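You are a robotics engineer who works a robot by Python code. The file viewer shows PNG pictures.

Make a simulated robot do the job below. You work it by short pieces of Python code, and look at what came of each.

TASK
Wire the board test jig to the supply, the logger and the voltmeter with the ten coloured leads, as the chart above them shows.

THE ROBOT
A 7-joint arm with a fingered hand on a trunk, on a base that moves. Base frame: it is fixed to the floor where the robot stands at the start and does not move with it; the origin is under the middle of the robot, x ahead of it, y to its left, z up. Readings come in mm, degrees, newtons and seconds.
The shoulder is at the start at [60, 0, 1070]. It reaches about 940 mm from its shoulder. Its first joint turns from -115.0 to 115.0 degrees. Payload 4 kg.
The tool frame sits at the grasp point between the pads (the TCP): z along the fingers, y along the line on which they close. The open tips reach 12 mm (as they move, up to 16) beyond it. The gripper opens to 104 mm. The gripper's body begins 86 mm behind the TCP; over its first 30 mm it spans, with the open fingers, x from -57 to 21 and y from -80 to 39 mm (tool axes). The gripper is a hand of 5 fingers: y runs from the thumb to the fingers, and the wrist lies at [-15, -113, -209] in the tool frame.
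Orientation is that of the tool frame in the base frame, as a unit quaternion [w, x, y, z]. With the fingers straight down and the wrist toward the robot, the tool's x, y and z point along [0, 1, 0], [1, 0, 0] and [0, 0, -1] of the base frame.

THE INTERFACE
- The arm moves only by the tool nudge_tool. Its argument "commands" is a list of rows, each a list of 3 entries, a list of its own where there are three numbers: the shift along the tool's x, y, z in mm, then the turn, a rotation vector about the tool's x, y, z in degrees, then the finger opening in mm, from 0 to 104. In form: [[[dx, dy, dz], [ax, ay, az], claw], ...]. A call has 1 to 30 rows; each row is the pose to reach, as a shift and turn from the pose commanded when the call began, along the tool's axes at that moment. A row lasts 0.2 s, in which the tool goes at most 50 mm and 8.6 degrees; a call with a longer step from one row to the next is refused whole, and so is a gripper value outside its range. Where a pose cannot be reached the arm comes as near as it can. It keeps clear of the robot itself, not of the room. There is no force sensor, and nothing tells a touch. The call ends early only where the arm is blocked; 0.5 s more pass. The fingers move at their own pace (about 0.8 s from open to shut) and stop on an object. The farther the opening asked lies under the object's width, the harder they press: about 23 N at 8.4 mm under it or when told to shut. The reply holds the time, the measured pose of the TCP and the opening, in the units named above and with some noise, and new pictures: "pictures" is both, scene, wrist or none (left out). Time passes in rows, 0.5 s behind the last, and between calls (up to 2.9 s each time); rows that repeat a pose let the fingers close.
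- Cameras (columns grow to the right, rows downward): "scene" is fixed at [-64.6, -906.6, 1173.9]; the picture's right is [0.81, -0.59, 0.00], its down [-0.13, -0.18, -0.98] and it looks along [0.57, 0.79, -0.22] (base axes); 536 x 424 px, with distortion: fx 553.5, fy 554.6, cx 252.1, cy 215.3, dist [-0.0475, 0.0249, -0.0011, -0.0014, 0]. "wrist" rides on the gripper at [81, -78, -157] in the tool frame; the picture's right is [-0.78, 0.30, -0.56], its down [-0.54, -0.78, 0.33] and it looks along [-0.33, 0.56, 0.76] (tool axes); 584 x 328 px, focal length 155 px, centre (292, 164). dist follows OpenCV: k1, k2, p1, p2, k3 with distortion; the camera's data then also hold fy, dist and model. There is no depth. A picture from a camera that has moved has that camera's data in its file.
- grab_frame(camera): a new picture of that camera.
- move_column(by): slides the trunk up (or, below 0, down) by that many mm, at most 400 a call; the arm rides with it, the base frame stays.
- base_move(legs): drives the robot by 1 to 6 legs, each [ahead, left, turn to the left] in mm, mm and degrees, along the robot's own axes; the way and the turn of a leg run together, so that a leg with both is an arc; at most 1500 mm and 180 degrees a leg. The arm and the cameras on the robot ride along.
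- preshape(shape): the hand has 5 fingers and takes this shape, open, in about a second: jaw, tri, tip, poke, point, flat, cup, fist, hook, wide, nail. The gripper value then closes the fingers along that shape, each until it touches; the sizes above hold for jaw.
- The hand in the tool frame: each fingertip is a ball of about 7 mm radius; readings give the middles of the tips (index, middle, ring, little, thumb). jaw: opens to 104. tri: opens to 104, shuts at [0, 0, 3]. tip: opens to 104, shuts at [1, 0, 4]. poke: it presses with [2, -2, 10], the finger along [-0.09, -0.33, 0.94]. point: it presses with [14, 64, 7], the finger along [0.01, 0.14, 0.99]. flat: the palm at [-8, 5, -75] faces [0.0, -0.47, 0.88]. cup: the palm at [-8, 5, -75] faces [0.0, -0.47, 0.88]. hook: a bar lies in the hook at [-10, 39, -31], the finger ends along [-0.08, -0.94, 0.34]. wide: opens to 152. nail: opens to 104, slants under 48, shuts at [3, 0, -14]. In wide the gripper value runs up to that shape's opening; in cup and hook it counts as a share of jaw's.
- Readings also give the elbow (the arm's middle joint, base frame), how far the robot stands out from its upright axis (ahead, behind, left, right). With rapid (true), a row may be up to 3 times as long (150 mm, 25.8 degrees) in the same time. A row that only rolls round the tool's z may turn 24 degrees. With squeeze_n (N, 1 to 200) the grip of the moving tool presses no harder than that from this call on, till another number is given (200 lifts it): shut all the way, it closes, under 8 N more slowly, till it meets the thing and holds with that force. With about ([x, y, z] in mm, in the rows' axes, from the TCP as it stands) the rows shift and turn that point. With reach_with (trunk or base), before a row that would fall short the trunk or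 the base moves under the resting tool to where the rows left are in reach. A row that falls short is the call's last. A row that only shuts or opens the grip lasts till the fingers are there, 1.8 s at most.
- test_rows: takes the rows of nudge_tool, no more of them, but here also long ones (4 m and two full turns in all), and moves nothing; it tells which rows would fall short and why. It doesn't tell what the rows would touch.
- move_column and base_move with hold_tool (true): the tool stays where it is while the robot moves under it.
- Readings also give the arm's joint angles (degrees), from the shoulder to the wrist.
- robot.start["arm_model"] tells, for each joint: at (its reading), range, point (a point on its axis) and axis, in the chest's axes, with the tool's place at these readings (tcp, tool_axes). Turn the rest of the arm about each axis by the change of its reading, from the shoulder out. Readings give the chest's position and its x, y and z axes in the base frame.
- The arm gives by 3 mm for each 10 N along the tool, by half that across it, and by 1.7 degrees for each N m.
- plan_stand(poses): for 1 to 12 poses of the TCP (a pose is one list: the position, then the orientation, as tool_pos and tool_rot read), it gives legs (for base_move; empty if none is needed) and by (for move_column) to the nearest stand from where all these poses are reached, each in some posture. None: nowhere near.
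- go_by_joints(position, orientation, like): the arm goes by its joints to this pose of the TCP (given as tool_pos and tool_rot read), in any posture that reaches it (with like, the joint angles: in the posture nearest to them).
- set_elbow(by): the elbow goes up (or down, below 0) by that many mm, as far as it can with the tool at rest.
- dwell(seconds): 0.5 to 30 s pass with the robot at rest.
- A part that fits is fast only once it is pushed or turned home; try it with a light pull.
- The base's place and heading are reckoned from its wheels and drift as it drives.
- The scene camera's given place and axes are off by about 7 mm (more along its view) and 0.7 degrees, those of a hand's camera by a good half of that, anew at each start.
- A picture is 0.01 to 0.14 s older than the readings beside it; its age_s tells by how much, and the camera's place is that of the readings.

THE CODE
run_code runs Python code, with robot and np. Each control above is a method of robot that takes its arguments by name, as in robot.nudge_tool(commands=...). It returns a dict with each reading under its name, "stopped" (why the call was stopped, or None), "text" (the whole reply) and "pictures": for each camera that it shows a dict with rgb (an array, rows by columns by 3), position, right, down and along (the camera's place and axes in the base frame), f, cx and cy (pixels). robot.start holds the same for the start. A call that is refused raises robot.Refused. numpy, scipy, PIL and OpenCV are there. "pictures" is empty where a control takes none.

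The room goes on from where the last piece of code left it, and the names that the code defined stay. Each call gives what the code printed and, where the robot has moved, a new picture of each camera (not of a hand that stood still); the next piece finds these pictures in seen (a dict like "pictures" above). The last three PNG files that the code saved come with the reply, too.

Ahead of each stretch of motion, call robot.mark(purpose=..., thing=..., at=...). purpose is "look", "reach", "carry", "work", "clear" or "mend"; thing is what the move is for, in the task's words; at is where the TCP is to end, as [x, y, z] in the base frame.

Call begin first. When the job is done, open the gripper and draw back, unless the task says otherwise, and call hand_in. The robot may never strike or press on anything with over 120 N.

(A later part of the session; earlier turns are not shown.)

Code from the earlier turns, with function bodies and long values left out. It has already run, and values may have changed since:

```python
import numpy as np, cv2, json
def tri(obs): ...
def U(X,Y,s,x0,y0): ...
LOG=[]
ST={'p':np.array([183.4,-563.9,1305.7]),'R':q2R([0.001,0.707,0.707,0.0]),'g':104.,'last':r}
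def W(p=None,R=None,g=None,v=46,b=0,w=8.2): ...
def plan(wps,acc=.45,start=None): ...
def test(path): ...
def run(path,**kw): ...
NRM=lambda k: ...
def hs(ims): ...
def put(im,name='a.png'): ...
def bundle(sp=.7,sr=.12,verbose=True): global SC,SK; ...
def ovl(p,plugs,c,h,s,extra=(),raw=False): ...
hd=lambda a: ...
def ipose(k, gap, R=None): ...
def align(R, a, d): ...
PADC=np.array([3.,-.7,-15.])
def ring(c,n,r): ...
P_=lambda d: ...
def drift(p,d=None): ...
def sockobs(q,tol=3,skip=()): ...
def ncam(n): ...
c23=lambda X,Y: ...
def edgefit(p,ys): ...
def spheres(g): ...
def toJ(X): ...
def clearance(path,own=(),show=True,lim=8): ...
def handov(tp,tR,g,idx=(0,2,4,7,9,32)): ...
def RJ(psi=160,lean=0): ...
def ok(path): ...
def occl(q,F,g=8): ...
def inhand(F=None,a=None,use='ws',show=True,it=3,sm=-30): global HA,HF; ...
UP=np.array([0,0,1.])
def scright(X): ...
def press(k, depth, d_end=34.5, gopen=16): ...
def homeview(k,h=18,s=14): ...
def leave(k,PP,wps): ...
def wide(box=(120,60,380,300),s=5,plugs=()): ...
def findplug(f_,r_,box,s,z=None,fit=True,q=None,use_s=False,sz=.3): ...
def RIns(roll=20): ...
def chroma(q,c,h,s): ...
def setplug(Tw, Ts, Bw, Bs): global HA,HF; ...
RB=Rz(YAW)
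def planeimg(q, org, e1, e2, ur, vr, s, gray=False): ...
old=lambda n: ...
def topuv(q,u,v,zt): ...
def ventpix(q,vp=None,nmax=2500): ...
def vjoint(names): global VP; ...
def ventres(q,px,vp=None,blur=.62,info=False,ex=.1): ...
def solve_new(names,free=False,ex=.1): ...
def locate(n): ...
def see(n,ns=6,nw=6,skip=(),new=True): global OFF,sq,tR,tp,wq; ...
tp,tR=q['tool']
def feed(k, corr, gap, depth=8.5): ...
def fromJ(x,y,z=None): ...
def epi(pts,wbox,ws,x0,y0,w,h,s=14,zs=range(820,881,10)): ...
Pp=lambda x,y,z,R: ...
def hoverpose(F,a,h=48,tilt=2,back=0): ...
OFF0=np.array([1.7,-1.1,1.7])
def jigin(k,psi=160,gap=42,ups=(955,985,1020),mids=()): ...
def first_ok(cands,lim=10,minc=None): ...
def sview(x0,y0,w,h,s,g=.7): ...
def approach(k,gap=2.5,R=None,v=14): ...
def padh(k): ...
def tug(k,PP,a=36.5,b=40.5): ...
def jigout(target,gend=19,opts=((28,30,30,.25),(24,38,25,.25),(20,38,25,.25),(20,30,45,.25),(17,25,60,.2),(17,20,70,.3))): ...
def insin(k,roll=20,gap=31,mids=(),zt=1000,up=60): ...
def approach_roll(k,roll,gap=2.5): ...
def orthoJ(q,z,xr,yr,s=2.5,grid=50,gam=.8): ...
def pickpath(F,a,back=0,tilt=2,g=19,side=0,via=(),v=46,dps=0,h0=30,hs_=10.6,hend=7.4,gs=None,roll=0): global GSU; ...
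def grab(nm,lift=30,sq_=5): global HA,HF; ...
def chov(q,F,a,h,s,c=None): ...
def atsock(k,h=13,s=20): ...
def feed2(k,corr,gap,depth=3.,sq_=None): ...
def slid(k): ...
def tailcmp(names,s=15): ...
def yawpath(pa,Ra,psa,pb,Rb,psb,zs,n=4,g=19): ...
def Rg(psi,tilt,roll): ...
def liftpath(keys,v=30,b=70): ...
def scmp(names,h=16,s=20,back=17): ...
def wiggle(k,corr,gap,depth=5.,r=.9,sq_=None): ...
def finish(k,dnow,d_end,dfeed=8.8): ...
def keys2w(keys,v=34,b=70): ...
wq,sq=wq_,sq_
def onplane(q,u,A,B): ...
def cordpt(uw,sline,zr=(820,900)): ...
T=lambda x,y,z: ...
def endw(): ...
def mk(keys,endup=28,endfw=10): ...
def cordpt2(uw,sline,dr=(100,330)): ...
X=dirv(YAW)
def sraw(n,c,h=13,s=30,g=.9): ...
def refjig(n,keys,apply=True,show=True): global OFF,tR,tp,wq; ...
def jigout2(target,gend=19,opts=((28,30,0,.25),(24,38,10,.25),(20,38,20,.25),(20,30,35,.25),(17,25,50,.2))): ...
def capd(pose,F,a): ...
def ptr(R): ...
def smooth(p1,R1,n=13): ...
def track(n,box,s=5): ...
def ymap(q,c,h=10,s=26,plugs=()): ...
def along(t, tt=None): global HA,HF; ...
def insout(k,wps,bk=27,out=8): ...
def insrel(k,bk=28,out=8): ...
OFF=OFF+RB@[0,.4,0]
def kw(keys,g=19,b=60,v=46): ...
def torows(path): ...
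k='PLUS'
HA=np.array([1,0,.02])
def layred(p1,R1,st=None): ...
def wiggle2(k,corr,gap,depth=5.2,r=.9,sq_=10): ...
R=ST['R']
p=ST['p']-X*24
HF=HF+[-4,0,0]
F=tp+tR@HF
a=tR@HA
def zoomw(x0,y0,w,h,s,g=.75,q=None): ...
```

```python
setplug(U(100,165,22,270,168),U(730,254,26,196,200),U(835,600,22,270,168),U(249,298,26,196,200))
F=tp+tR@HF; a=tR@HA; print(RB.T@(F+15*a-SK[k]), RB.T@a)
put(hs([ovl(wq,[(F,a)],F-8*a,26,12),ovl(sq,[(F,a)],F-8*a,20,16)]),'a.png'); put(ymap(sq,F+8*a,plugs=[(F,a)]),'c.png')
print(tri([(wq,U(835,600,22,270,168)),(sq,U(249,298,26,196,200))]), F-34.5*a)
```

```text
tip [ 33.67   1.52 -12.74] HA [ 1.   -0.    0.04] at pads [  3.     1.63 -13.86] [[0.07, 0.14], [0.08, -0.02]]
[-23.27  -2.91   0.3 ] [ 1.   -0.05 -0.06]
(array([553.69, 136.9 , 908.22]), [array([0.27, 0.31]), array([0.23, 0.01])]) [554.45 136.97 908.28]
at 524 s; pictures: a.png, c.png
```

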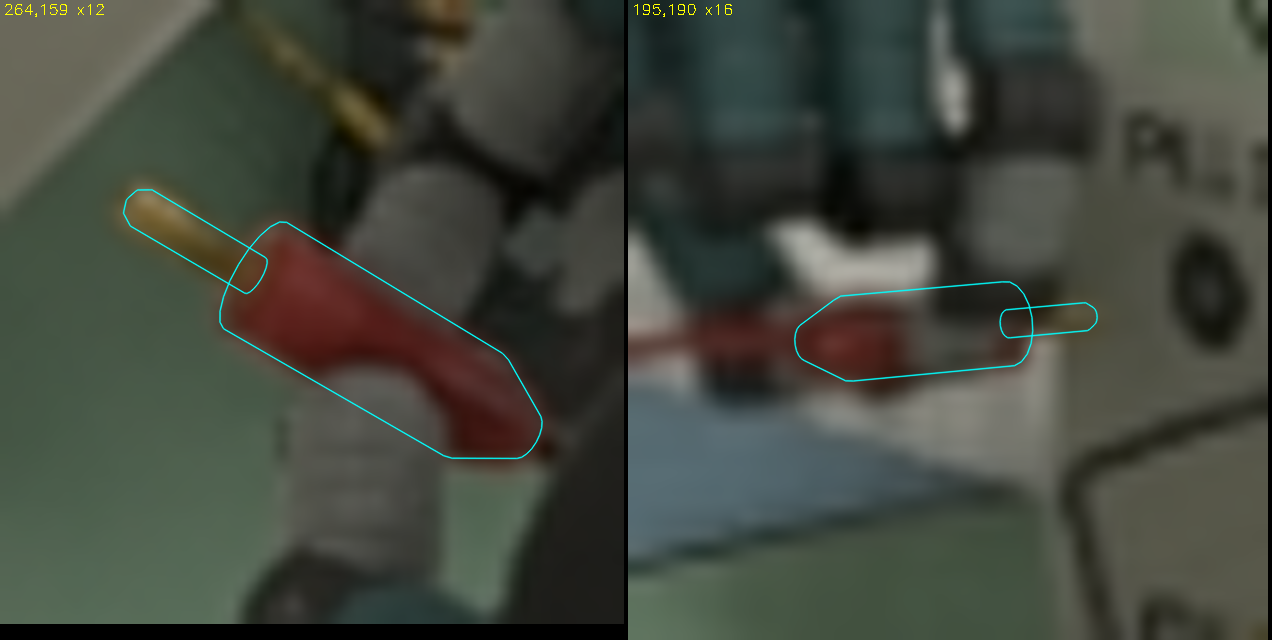

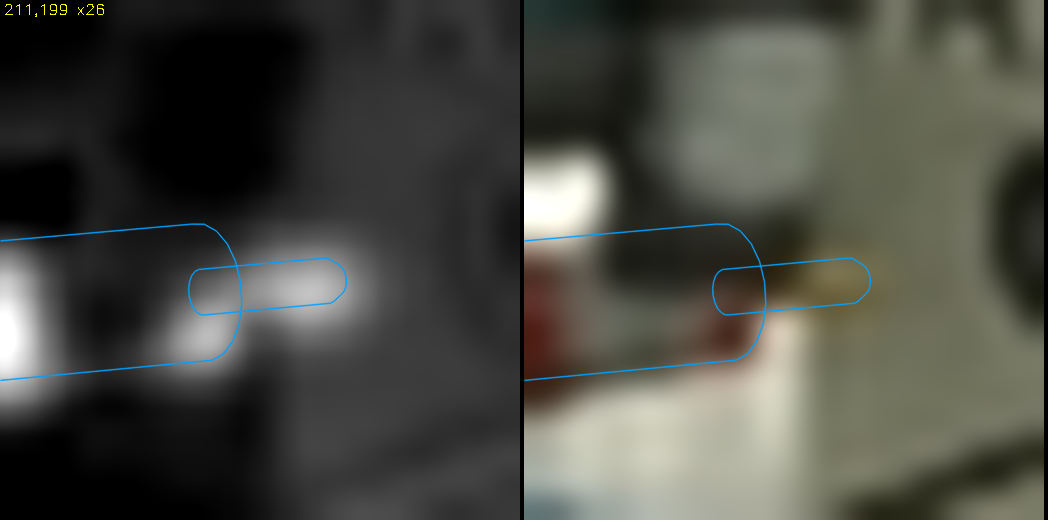

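```python
along(0.35,0.15)
R=align(ST['R'],HA,-NRM(k)); 
for d in (5.2,7.5,8.8): print(d,{k_:v for k_,v in clearance([(ipose(k,-d,R)-OFF,R,0.)],show=False).items() if v[0]<10})
robot.mark(purpose='mend',thing='red lead plug to supply PLUS, second try',at=[float(v) for v in ipose(k,2.5,R)])
approach(k,3)
see('r11',20,8); atsock(k); put(ymap(sq,SK[k]+6*NRM(k),plugs=[(tp+tR@HF,tR@HA)]),'b.png')
```

```text
HF [ 18.63   1.73 -13.01] HA [ 1.   -0.01  0.03] tip [ 33.63   1.59 -12.62]
5.2 {'instr': (6.7, 0, (13, 24, -66))}
7.5 {'instr': (4.4, 0, (13, 24, -66))}
8.8 {'instr': (3.1, 0, (13, 24, -66))}
4 rows; near: {}
t=525.5 cmd=[590.2 138.  891.3] d=[ 1.5 -1.4 -0.5] dr=[-0.   0.4 -0. ] gw=4.4 idx=[  4.2   8.  -14.5] th=[  3.  -11.4 -15.4] q=[ -35   90   20   33  114 -104  -40] ch=1219.9 
r11 OFF [ 0.7 -1.2  0.4] dR [-0.2  0.2  0.2] nsock 0 vents [(0, 800, -99, 5.1)]
tip-mouth [-2.33 -0.42 -0.42]
mouth px [340. 266.] tip px [327. 273.]
at 526 s; pictures: scene, wrist, a.png, b.png
```

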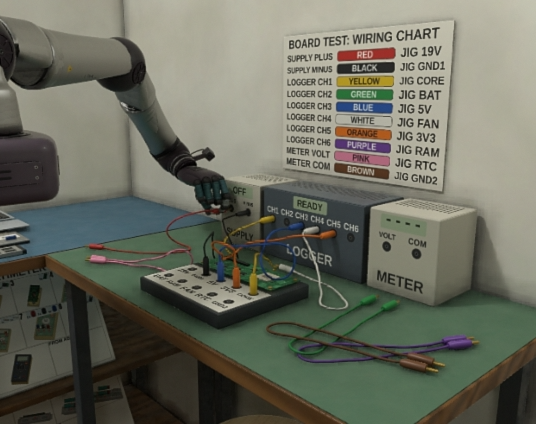

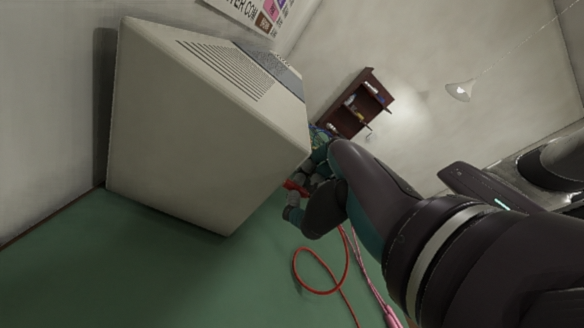

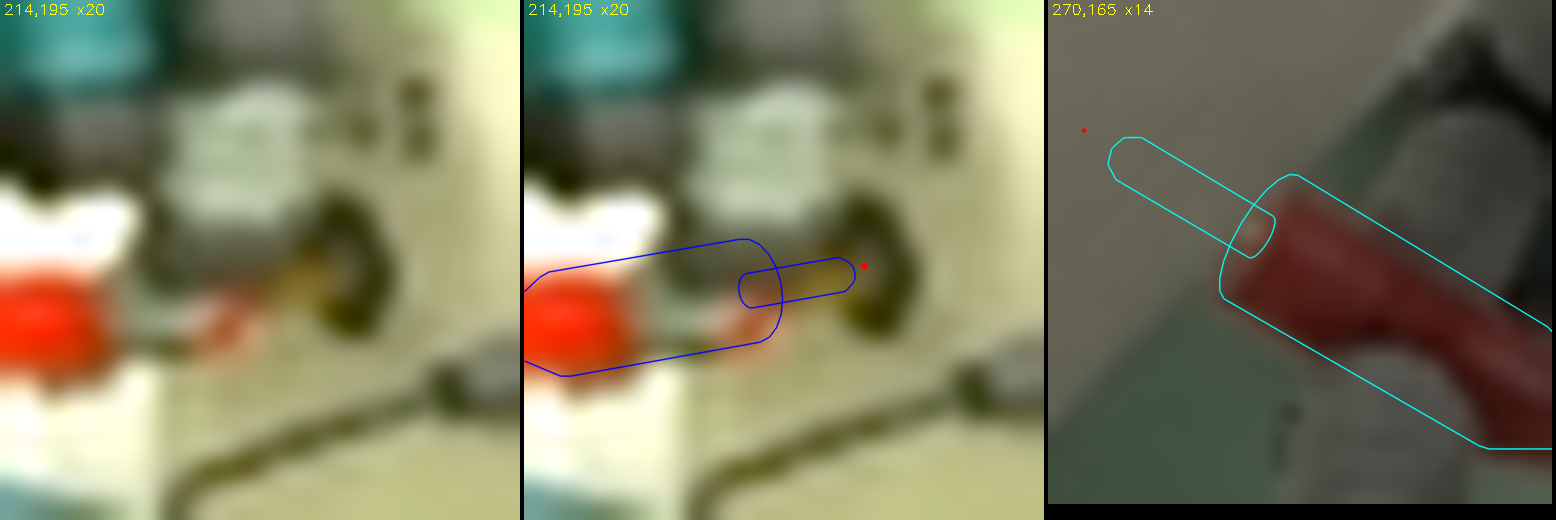

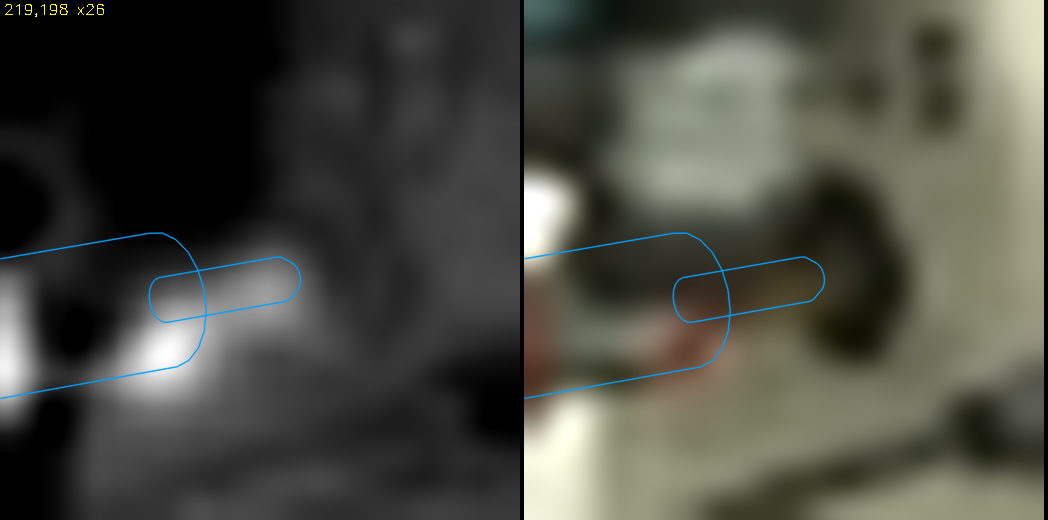

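```python
wiggle2(k,(0,.5,.8),2.3)
see('r12',12,6); put(scmp(['r11','r12']),'a.png'); put(tailcmp(['r11','r12']),'b.png')
```

```text
t=527.2 cmd=[597.6 139.2 892.1] d=[-0.9 -3.2 -0.5] dr=[-0.   0.2 -0.1] gw=5.4 idx=[  5.    7.7 -14.3] th=[  3.3  -9.6 -16.5] q=[ -35   91   20   31  113 -104  -42] ch=1219.9 
r12 OFF [-1.2 -2.   0.2] dR [-0.   0.2  0.1] nsock 0 vents [(0, 800, -102, 5.8)]
at 527 s; pictures: scene, wrist, a.png, b.png
```

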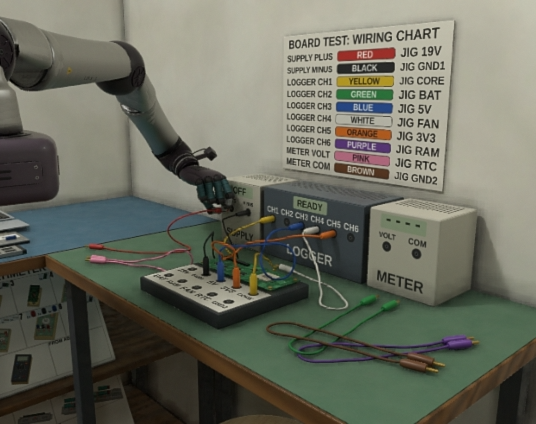

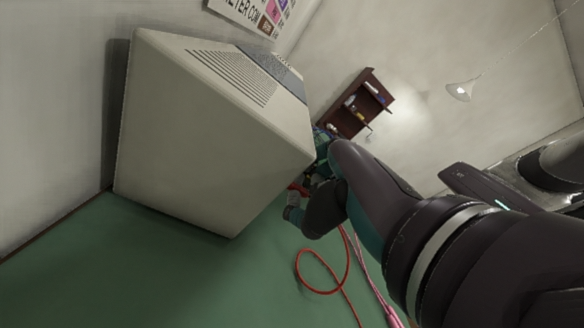

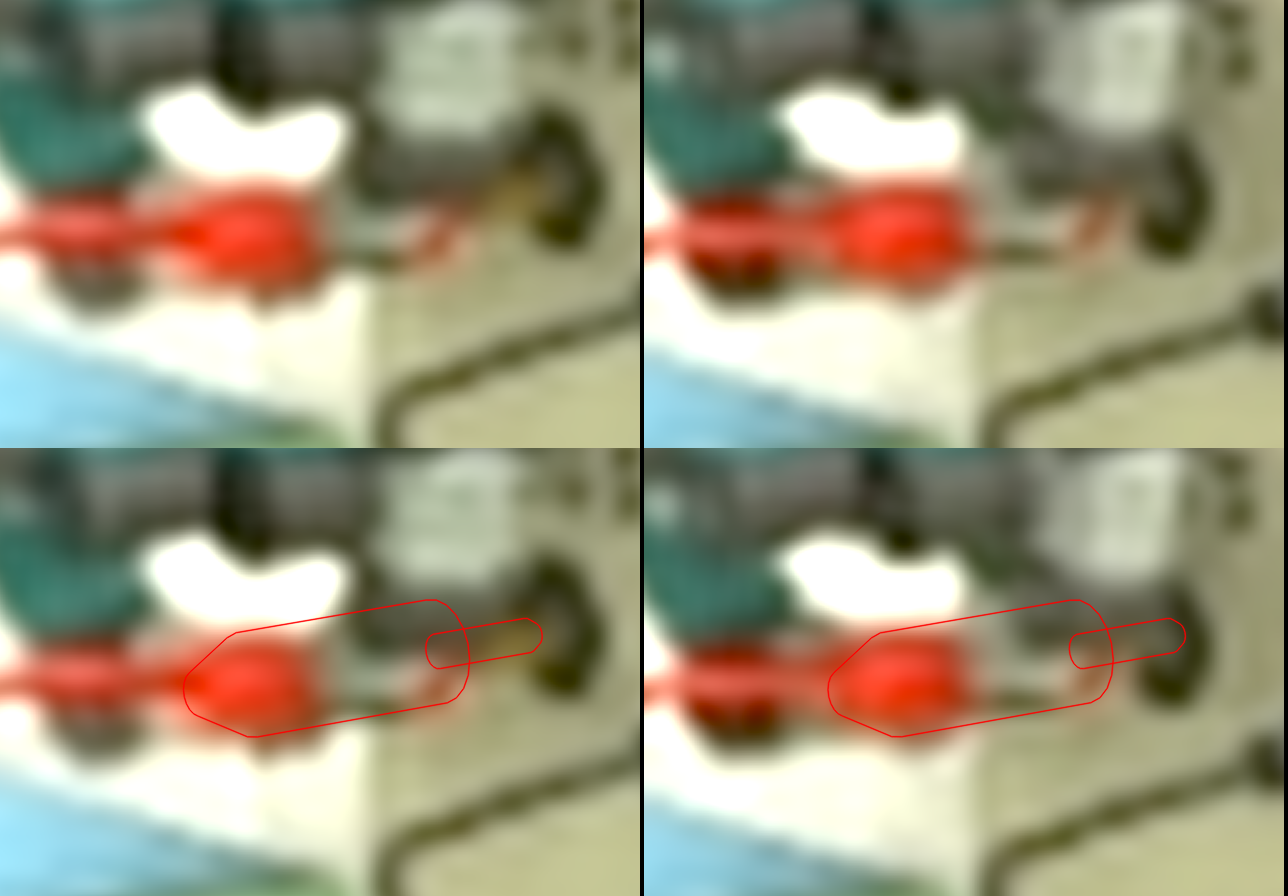

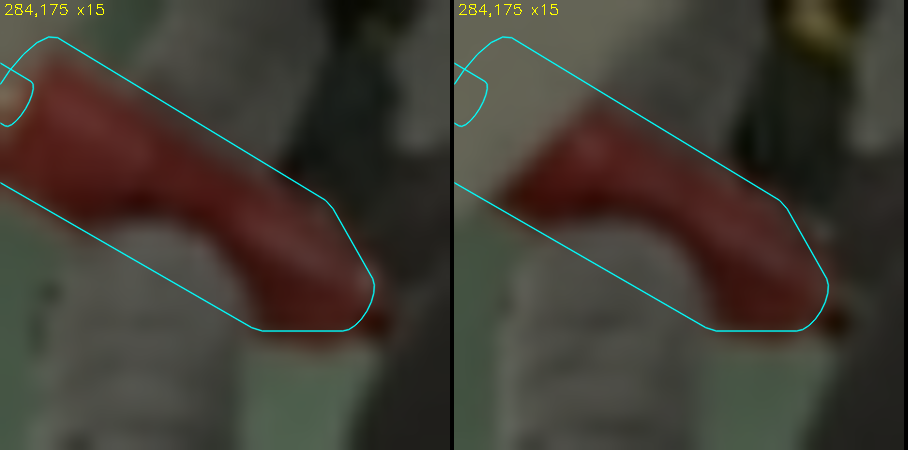

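```python
see('r12',24,8)
put(hs([sraw(n,SK[k]+NRM(k)*22+UP*25,30,10,.9) for n in ('r10','r11','r12')]),'a.png')
put(hs([zoomw(285,120,60,70,12,q=ncam(n)) for n in ('r11','r12')]),'b.png')
put(hs([sraw(n,SK[k]+NRM(k)*14,13,23,.9) for n in ('r9','r11','r12')]),'c.png')
```

```text
r12 OFF [-1.2 -2.   0.2] dR [-0.   0.2  0.1] nsock 0 vents [(0, 800, -99, 5.8)]
at 527 s; pictures: a.png, b.png, c.png
```

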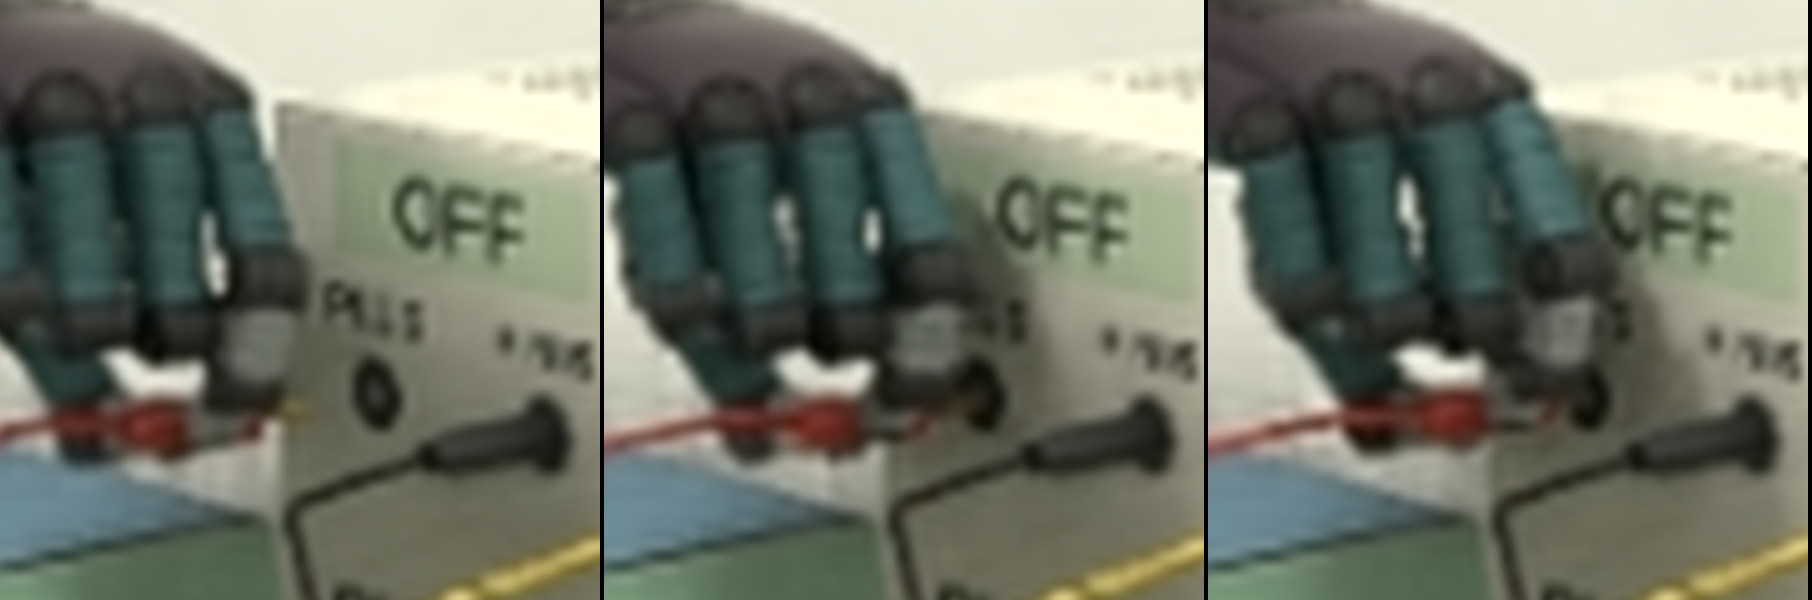

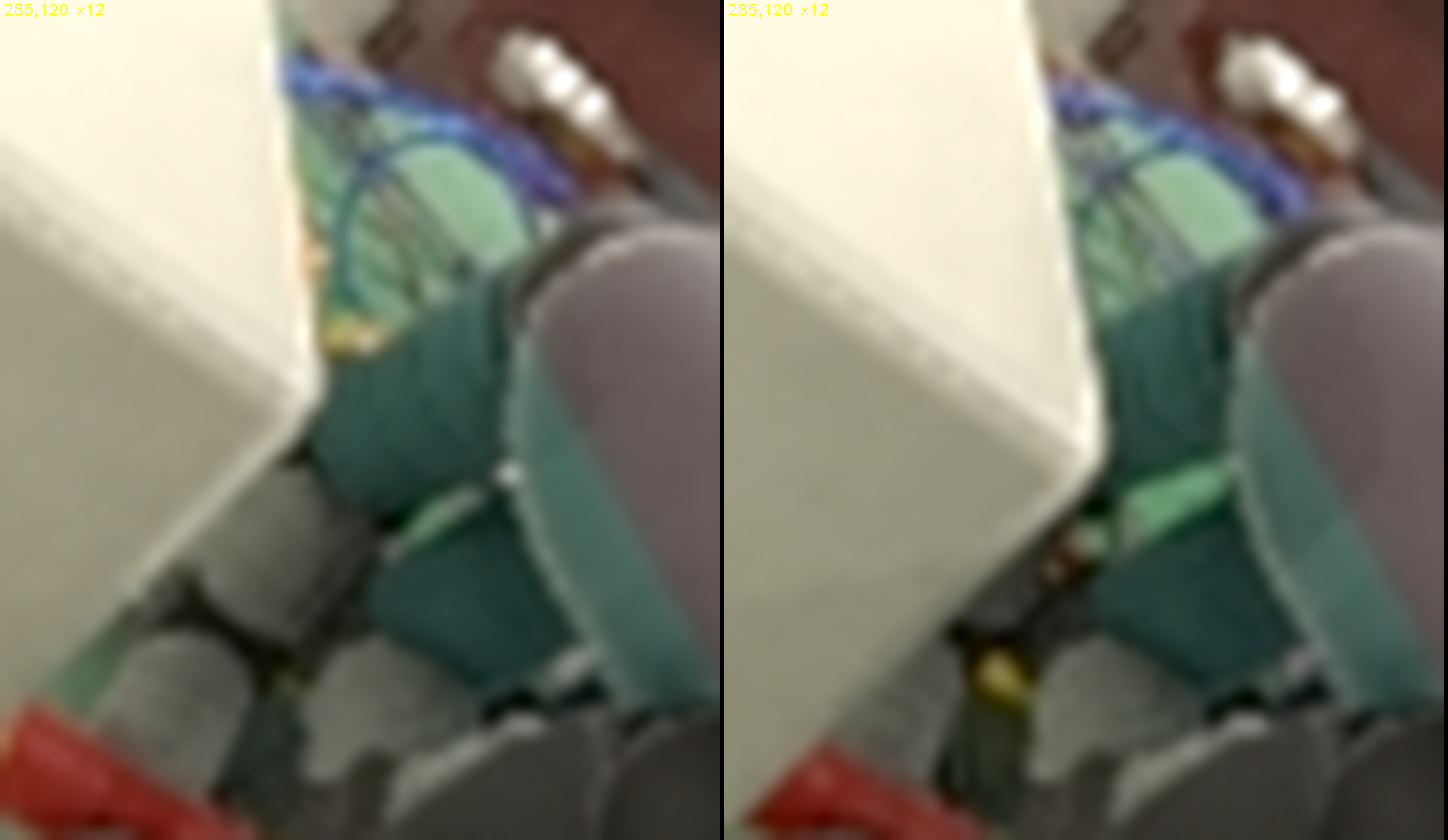

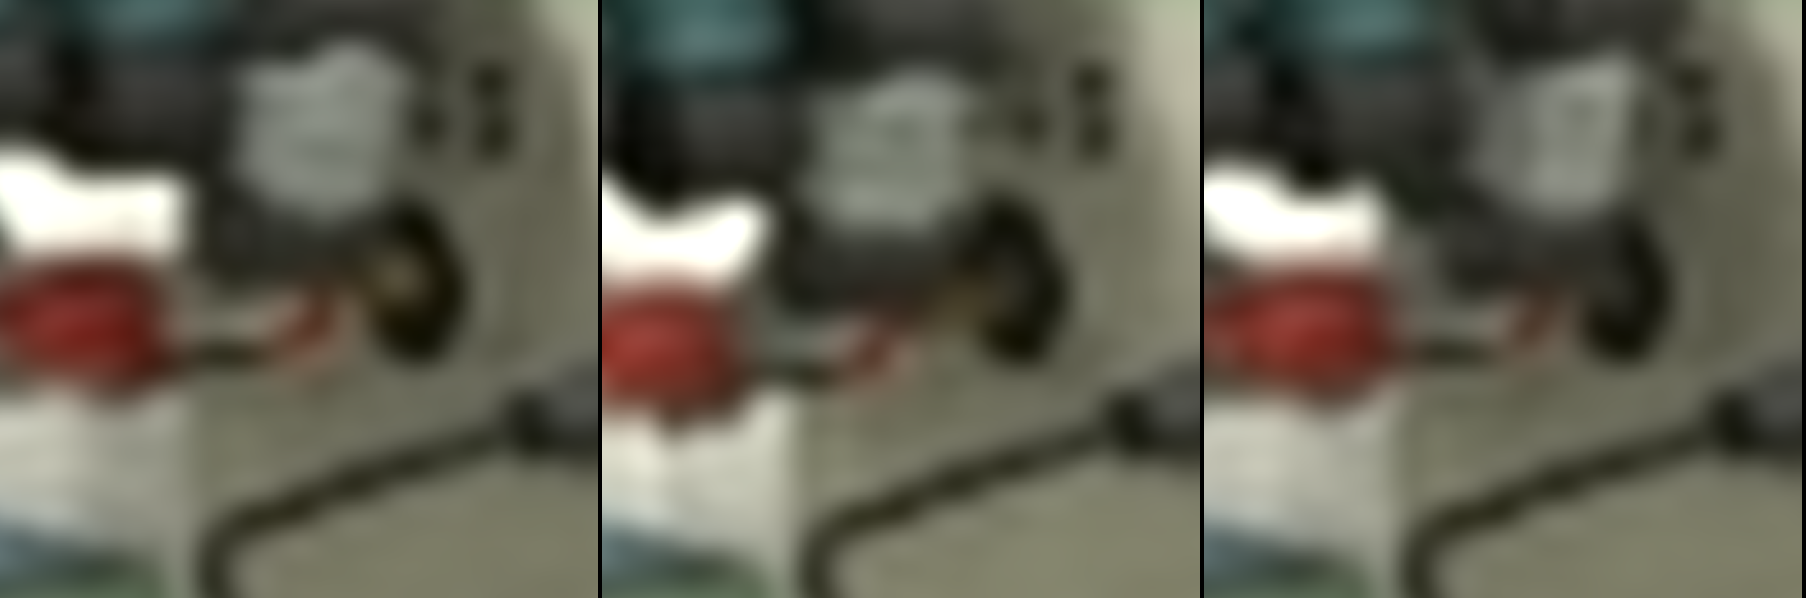

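```python
R=ST['R']; p=ST['p']+RB@[3.6,-.6,0]
run([((ST['p']+p)/2,R,0.),(p,R,0.)])
see('r13',16,6); put(hs([sraw(n,SK[k]+NRM(k)*14,13,23,.9) for n in ('r9','r12','r13')]),'c.png'); put(tailcmp(['r12','r13']),'b.png'); print(RB.T@(tp+tR@(HF+15*HA)-SK[k]))
```

```text
t=528.1 cmd=[601.3 139.  892.1] d=[-0.9 -1.3  1. ] dr=[-0.   0.2 -0.1] gw=5.4 idx=[  5.    7.7 -14.3] th=[  3.3  -9.6 -16.5] q=[ -35   92   20   29  113 -104  -43] ch=1219.9 
r13 OFF [-0.9 -1.2  0.7] dR [-0.1  0.2  0.1] nsock 0 vents [(0, 800, -99, 6.1)]
[ 6.4  -0.41  0.73]
at 528 s; pictures: scene, wrist, c.png, b.png
```

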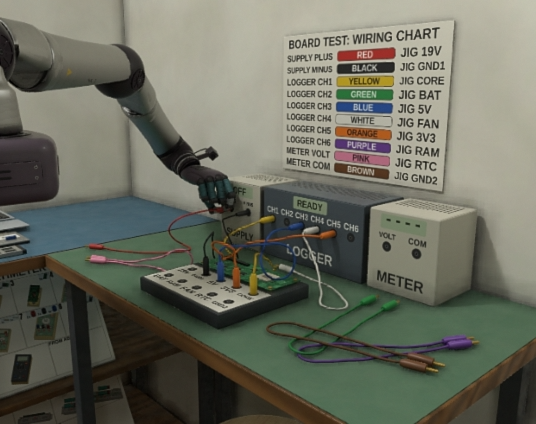

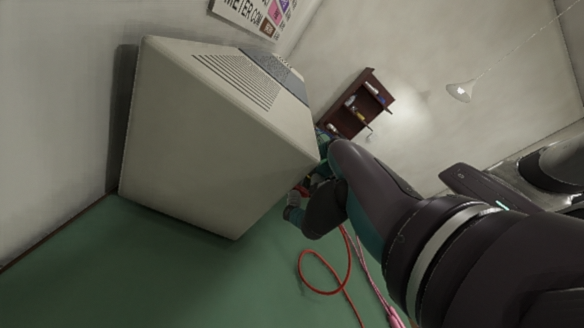

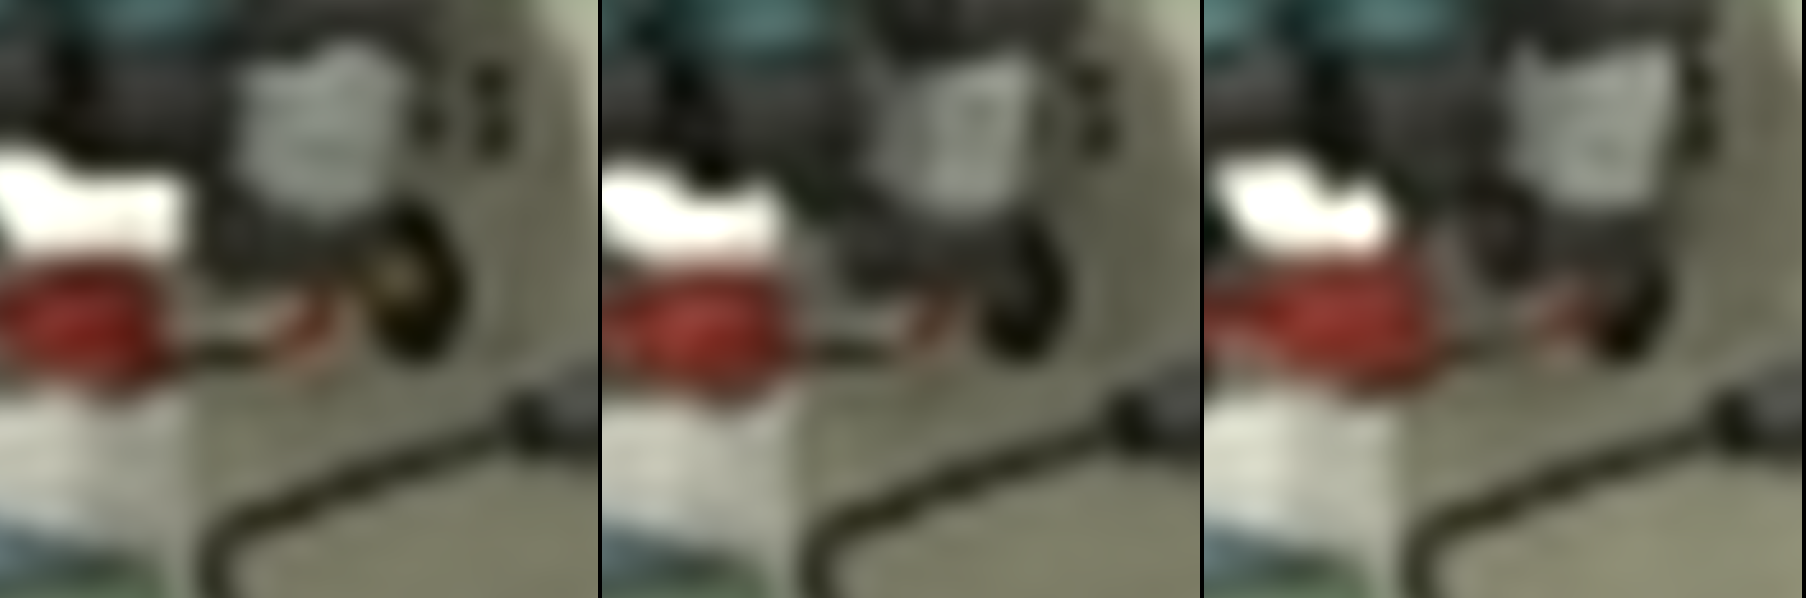

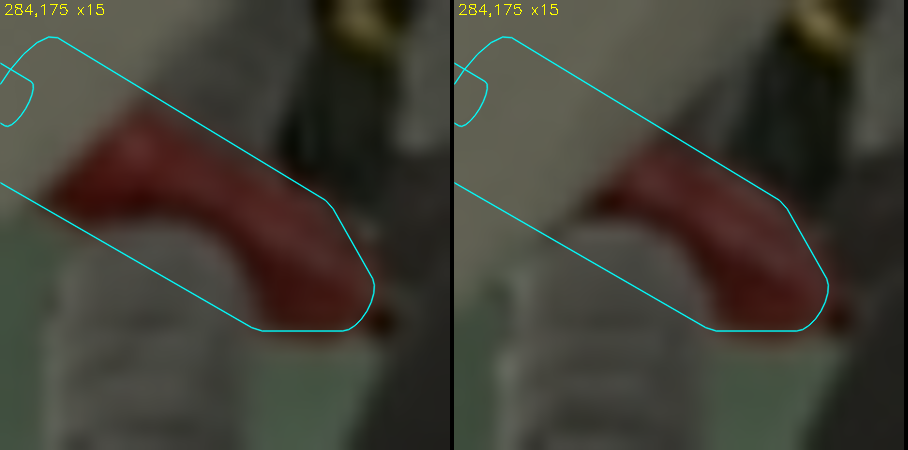

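```python
def press2(k,depth,d_end=32,lag=0,cor=(0,.8,1.2),gopen=16):
    n=NRM(k); R=ST['R']; p0=ST['p']+n*lag; Fh=15-depth; cor=RB@np.array(cor,float)
    P=lambda d:p0+R@(HF-PADC)+n*(d-Fh)+cor*np.clip((42-d)/8,0,1)
    d0=Fh+41.5; dn=Fh+(HF-PADC)@HA
    rows=[(p0,R,gopen),(P(dn+(d0-dn)*.45),R,gopen),(P(d0),R,gopen),(P(d0),R,0.)]
    n_=int(np.ceil((d0-d_end)/3.2))
    rows+=[(P(d),R,0.) for d in np.linspace(d0,d_end,n_+1)[1:]]
    robot.mark(purpose='work',thing='plug into %s, press home'%k,at=[float(v) for v in P(37)])
    run(rows,squeeze_n=20); print('padh',padh(k), np.round(toJ(LOG[-1]['p']+LOG[-1]['R']@PADC)-toJ(SK[k]),1)); return P
PP=press2(k,7.1,32,lag=1.6)
see('r14',16,4); put(hs([homeview(k),sraw('r14',SK[k]+NRM(k)*18,16,19,1.)]),'a.png')
```

```text
t=531.7 cmd=[591.5 135.8 892.9] d=[-3.4 -2.6 -0.9] dr=[-0.1  0.3 -0. ] gw=0.1 idx=[  5.3   1.7 -14.9] th=[  1.1  -7.2 -17.5] q=[ -34   90   21   35  113 -104  -39] ch=1219.4 
padh 36.1 [-36.8  -0.8   0.4]
r14 OFF [-3.6 -1.8 -0.1] dR [-0.2  0.2  0.2] nsock 0 vents [(0, 800, -102, 5.6)]
at 533 s; pictures: scene, wrist, a.png
```

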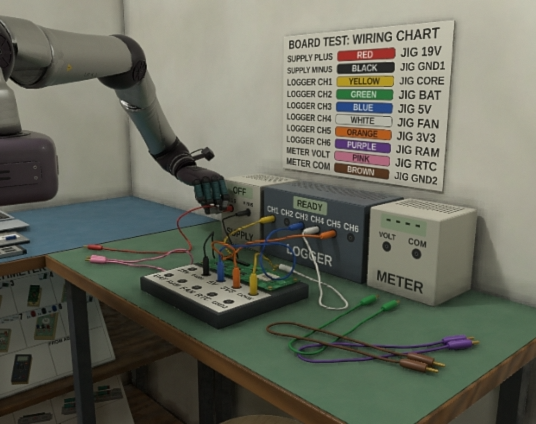

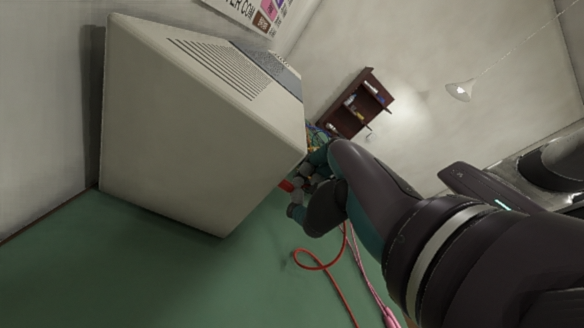

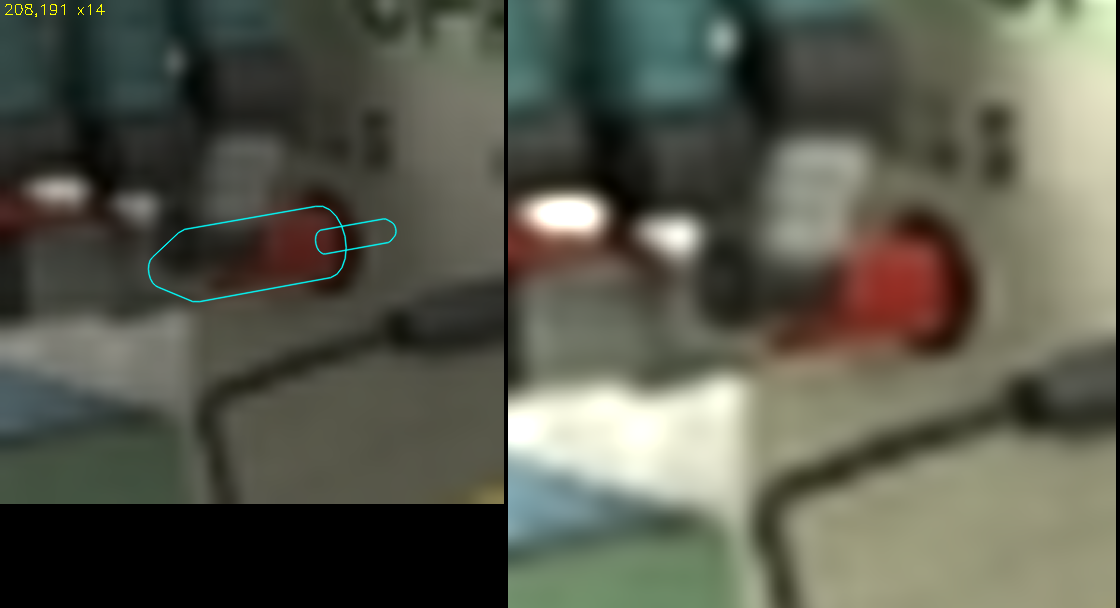

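```python
tug(k,PP,38,42)
see('r15',12,6); put(hs([sraw('r15',SK[k]+NRM(k)*28,22,14,1.),zoomw(265,150,70,70,9)]),'a.png'); put(sview(70,170,220,130,7),'b.png')
```

```text
t=534.0 cmd=[581.6 134.  891.7] d=[ 2.3 -2.7  1.1] dr=[-0.  -0.1 -0. ] gw=0.1 idx=[  5.7   0.7 -14.6] th=[  0.2  -6.6 -16.1] q=[ -34   88   21   38  113 -103  -37] ch=1219.4 
pads after pull 40.6
r15 OFF [ 2.4 -1.4  0.9] dR [-0.1  0.   0. ] nsock 0 vents [(0, 800, -104, 5.8)]
at 534 s; pictures: scene, wrist, a.png, b.png
```

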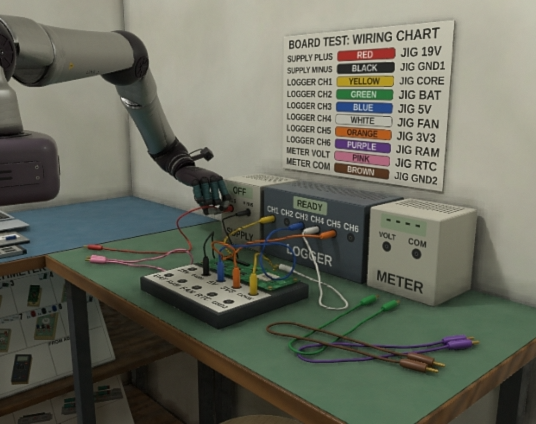

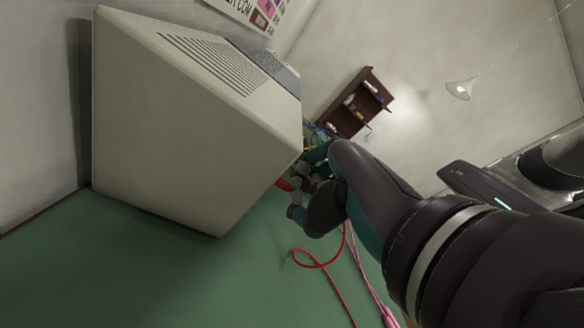

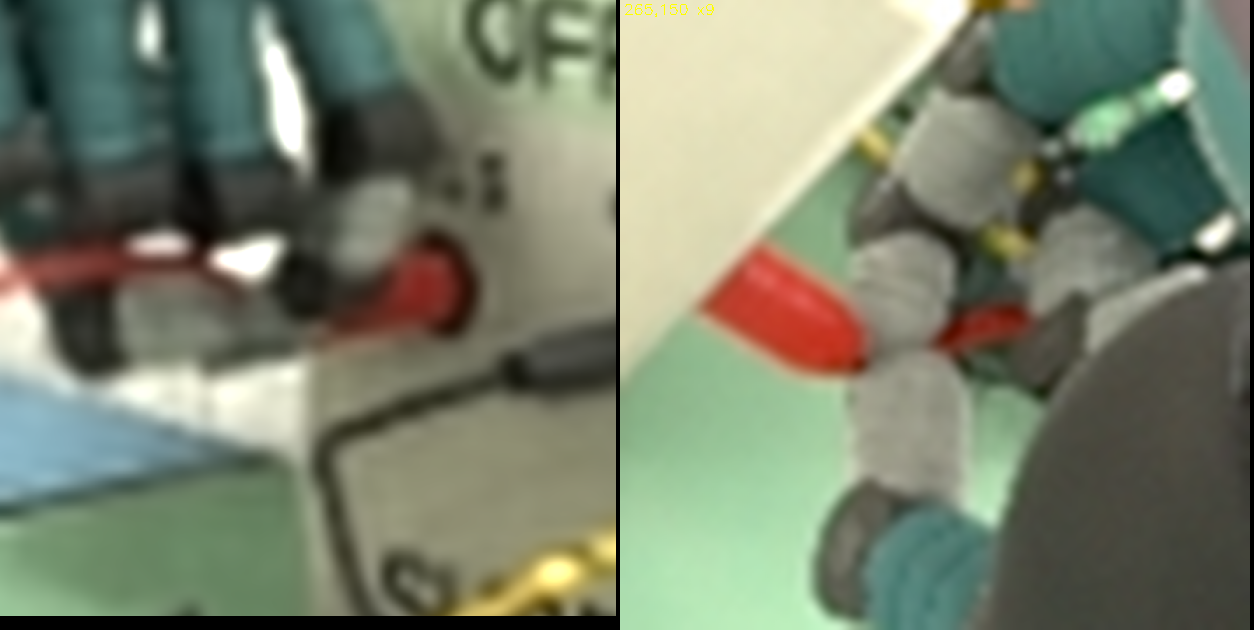

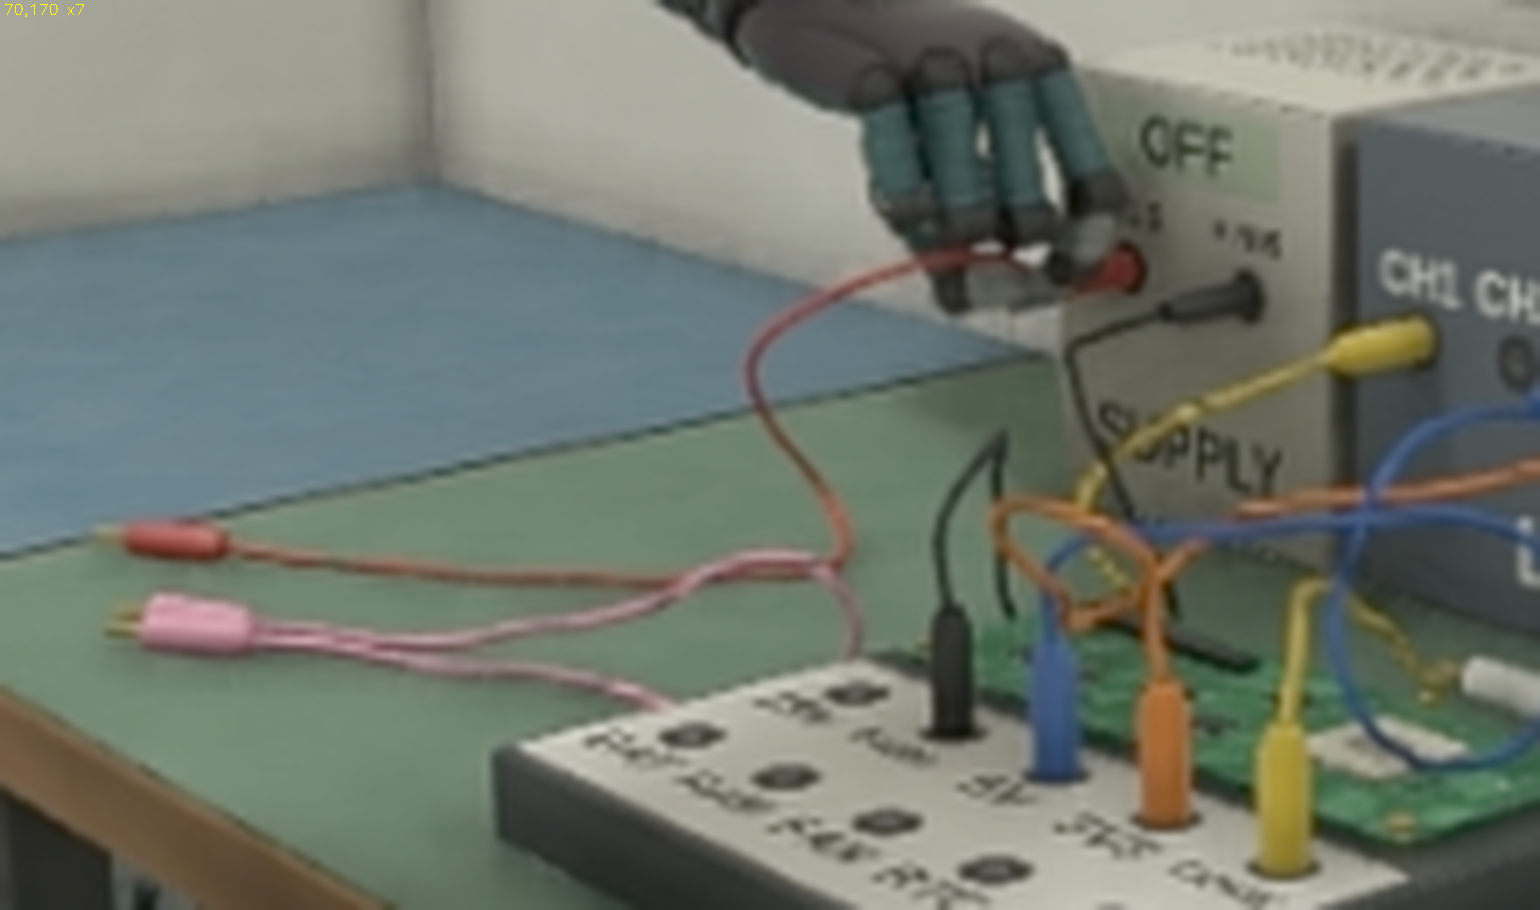

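```python
FR,aR=findplug((125,540),(230,548),(70,170),7,q=sq); print(toJ(FR))
ph,Rh=hoverpose(FR,aR,h=45); psb=hd(aR)
HA=np.array([1,-.02,.02]); HF=np.array([23,-.5,-11.5])
Rj=align(RJ(160),HA,-NRM('19V')); pj=ipose('19V',36,Rj)-OFF0
p0=ST['p']; R=ST['R']; p1=p0-R[:,2]*28+NRM(k)*8; st=dict(p=p1,R=R,g=20.)
cB=plan(kw([((120,300,985),(35,0,12)),((40,360,960),(95,0,0))])+[W(ph,Rh,19)],start=st)
cA=plan(kw([((120,260,985),(-30,0,15)),((40,270,990),(-110,0,0)),((-10,350,950),(-190,0,0))])+[W(ph,Rh,19)],start=st)
def tojig(keys,st,pj,Rj,dv=(0,8,25)): 
    w=keys2w(keys); w[0]['v']=26; w[0]['b']=40
    return plan(w+[W(pj+RB@np.array(dv,float),Rj,0,v=30,b=18),W(pj,Rj,0,v=14)],start=st)
nx=tojig([((10,350,930),(psb+5,-10,0)),((50,220,985),(155,-50,0))],dict(p=ph,R=Rh,g=0.),pj,Rj)
for c in (cB,cA): print(len(c),test([(p1,R,20.)]+c)[:200].replace('\n',' ')); print('  chain',test([(p1,R,20.)]+c+nx+[(pj-UP*48,Rj,0.)])[:250].replace('\n',' '))
```

```text
F [337.89 293.38 826.32] hd 129.4 az 0.001 [8.5]
[-48.13 422.03 -19.73]
18 every row is in reach fingertips at the last pose, as now bent (base frame): [[349.0, 283.0, 865.0], [357.0, 269.0, 907.0], [365.0, 253.0, 913.0], [372.0, 244.0, 919.0], [347.0, 273.0, 866.0]]
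  chain every row is in reach fingertips at the last pose, as now bent (base frame): [[416.0, -34.0, 866.0], [375.0, -22.0, 881.0], [368.0, -23.0, 898.0], [362.0, -22.0, 910.0], [412.0, -41.0, 872.0]]
32 would fall short: row 27, 28, 29, 30 (row 27: joint 5, 7 at its end (1 is at the shoulder); short by 16.0 mm and 6.0 degrees; another posture of the arm reaches the last pose; with reach_with the robo
  chain would fall short: row 18, 19, 20, 21, 22, 23, 24, 25, 26, 27, 28, 29, 30 (row 18: joint 5, 7 at its end (1 is at the shoulder); short by 16.0 mm and 6.0 degrees; another posture of the arm reaches the last pose; with reach_with the robot looks for a
at 534 s; pictures: scene, wrist
```

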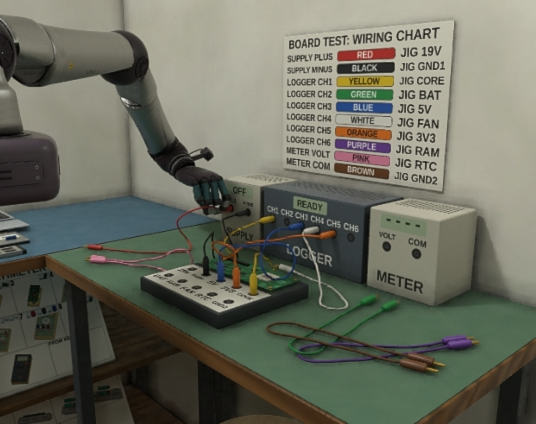

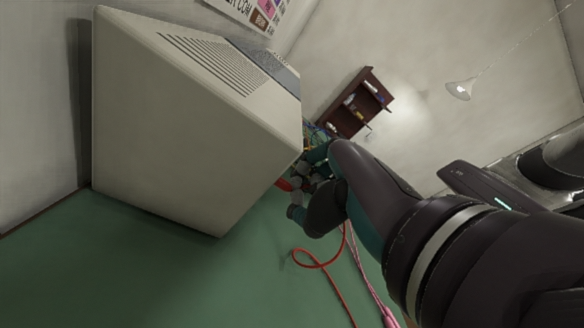

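```python
p0=ST['p']; R=ST['R']; p1=p0-R[:,2]*34+NRM(k)*6
robot.mark(purpose='clear',thing='plug in PLUS',at=[float(v) for v in p1])
run([(p0,R,26.)]+plan([W(p1,R,26,v=20)],start=dict(p=p0,R=R,g=26.)),squeeze_n=200)
see('r16',4,4); put(hs([sview(170,180,70,60,12),zoomw(255,140,90,90,8)]),'a.png')
```

```text
t=536.1 cmd=[573.4 147.1 922.7] d=[ 0.3 -1.  -0.6] dr=[-0.1  0.3 -0. ] gw=26.4 idx=[  2.6  20.6 -13.1] th=[  2.3 -22.  -14.4] q=[ -35   84   22   41  114 -105  -37] ch=1220.2 
r16 OFF [ 0.1 -0.8  0.6] dR [-0.1  0.3  0.1] nsock 0 vents [(0, 800, -100, 7.1)]
at 536 s; pictures: scene, wrist, a.png
```

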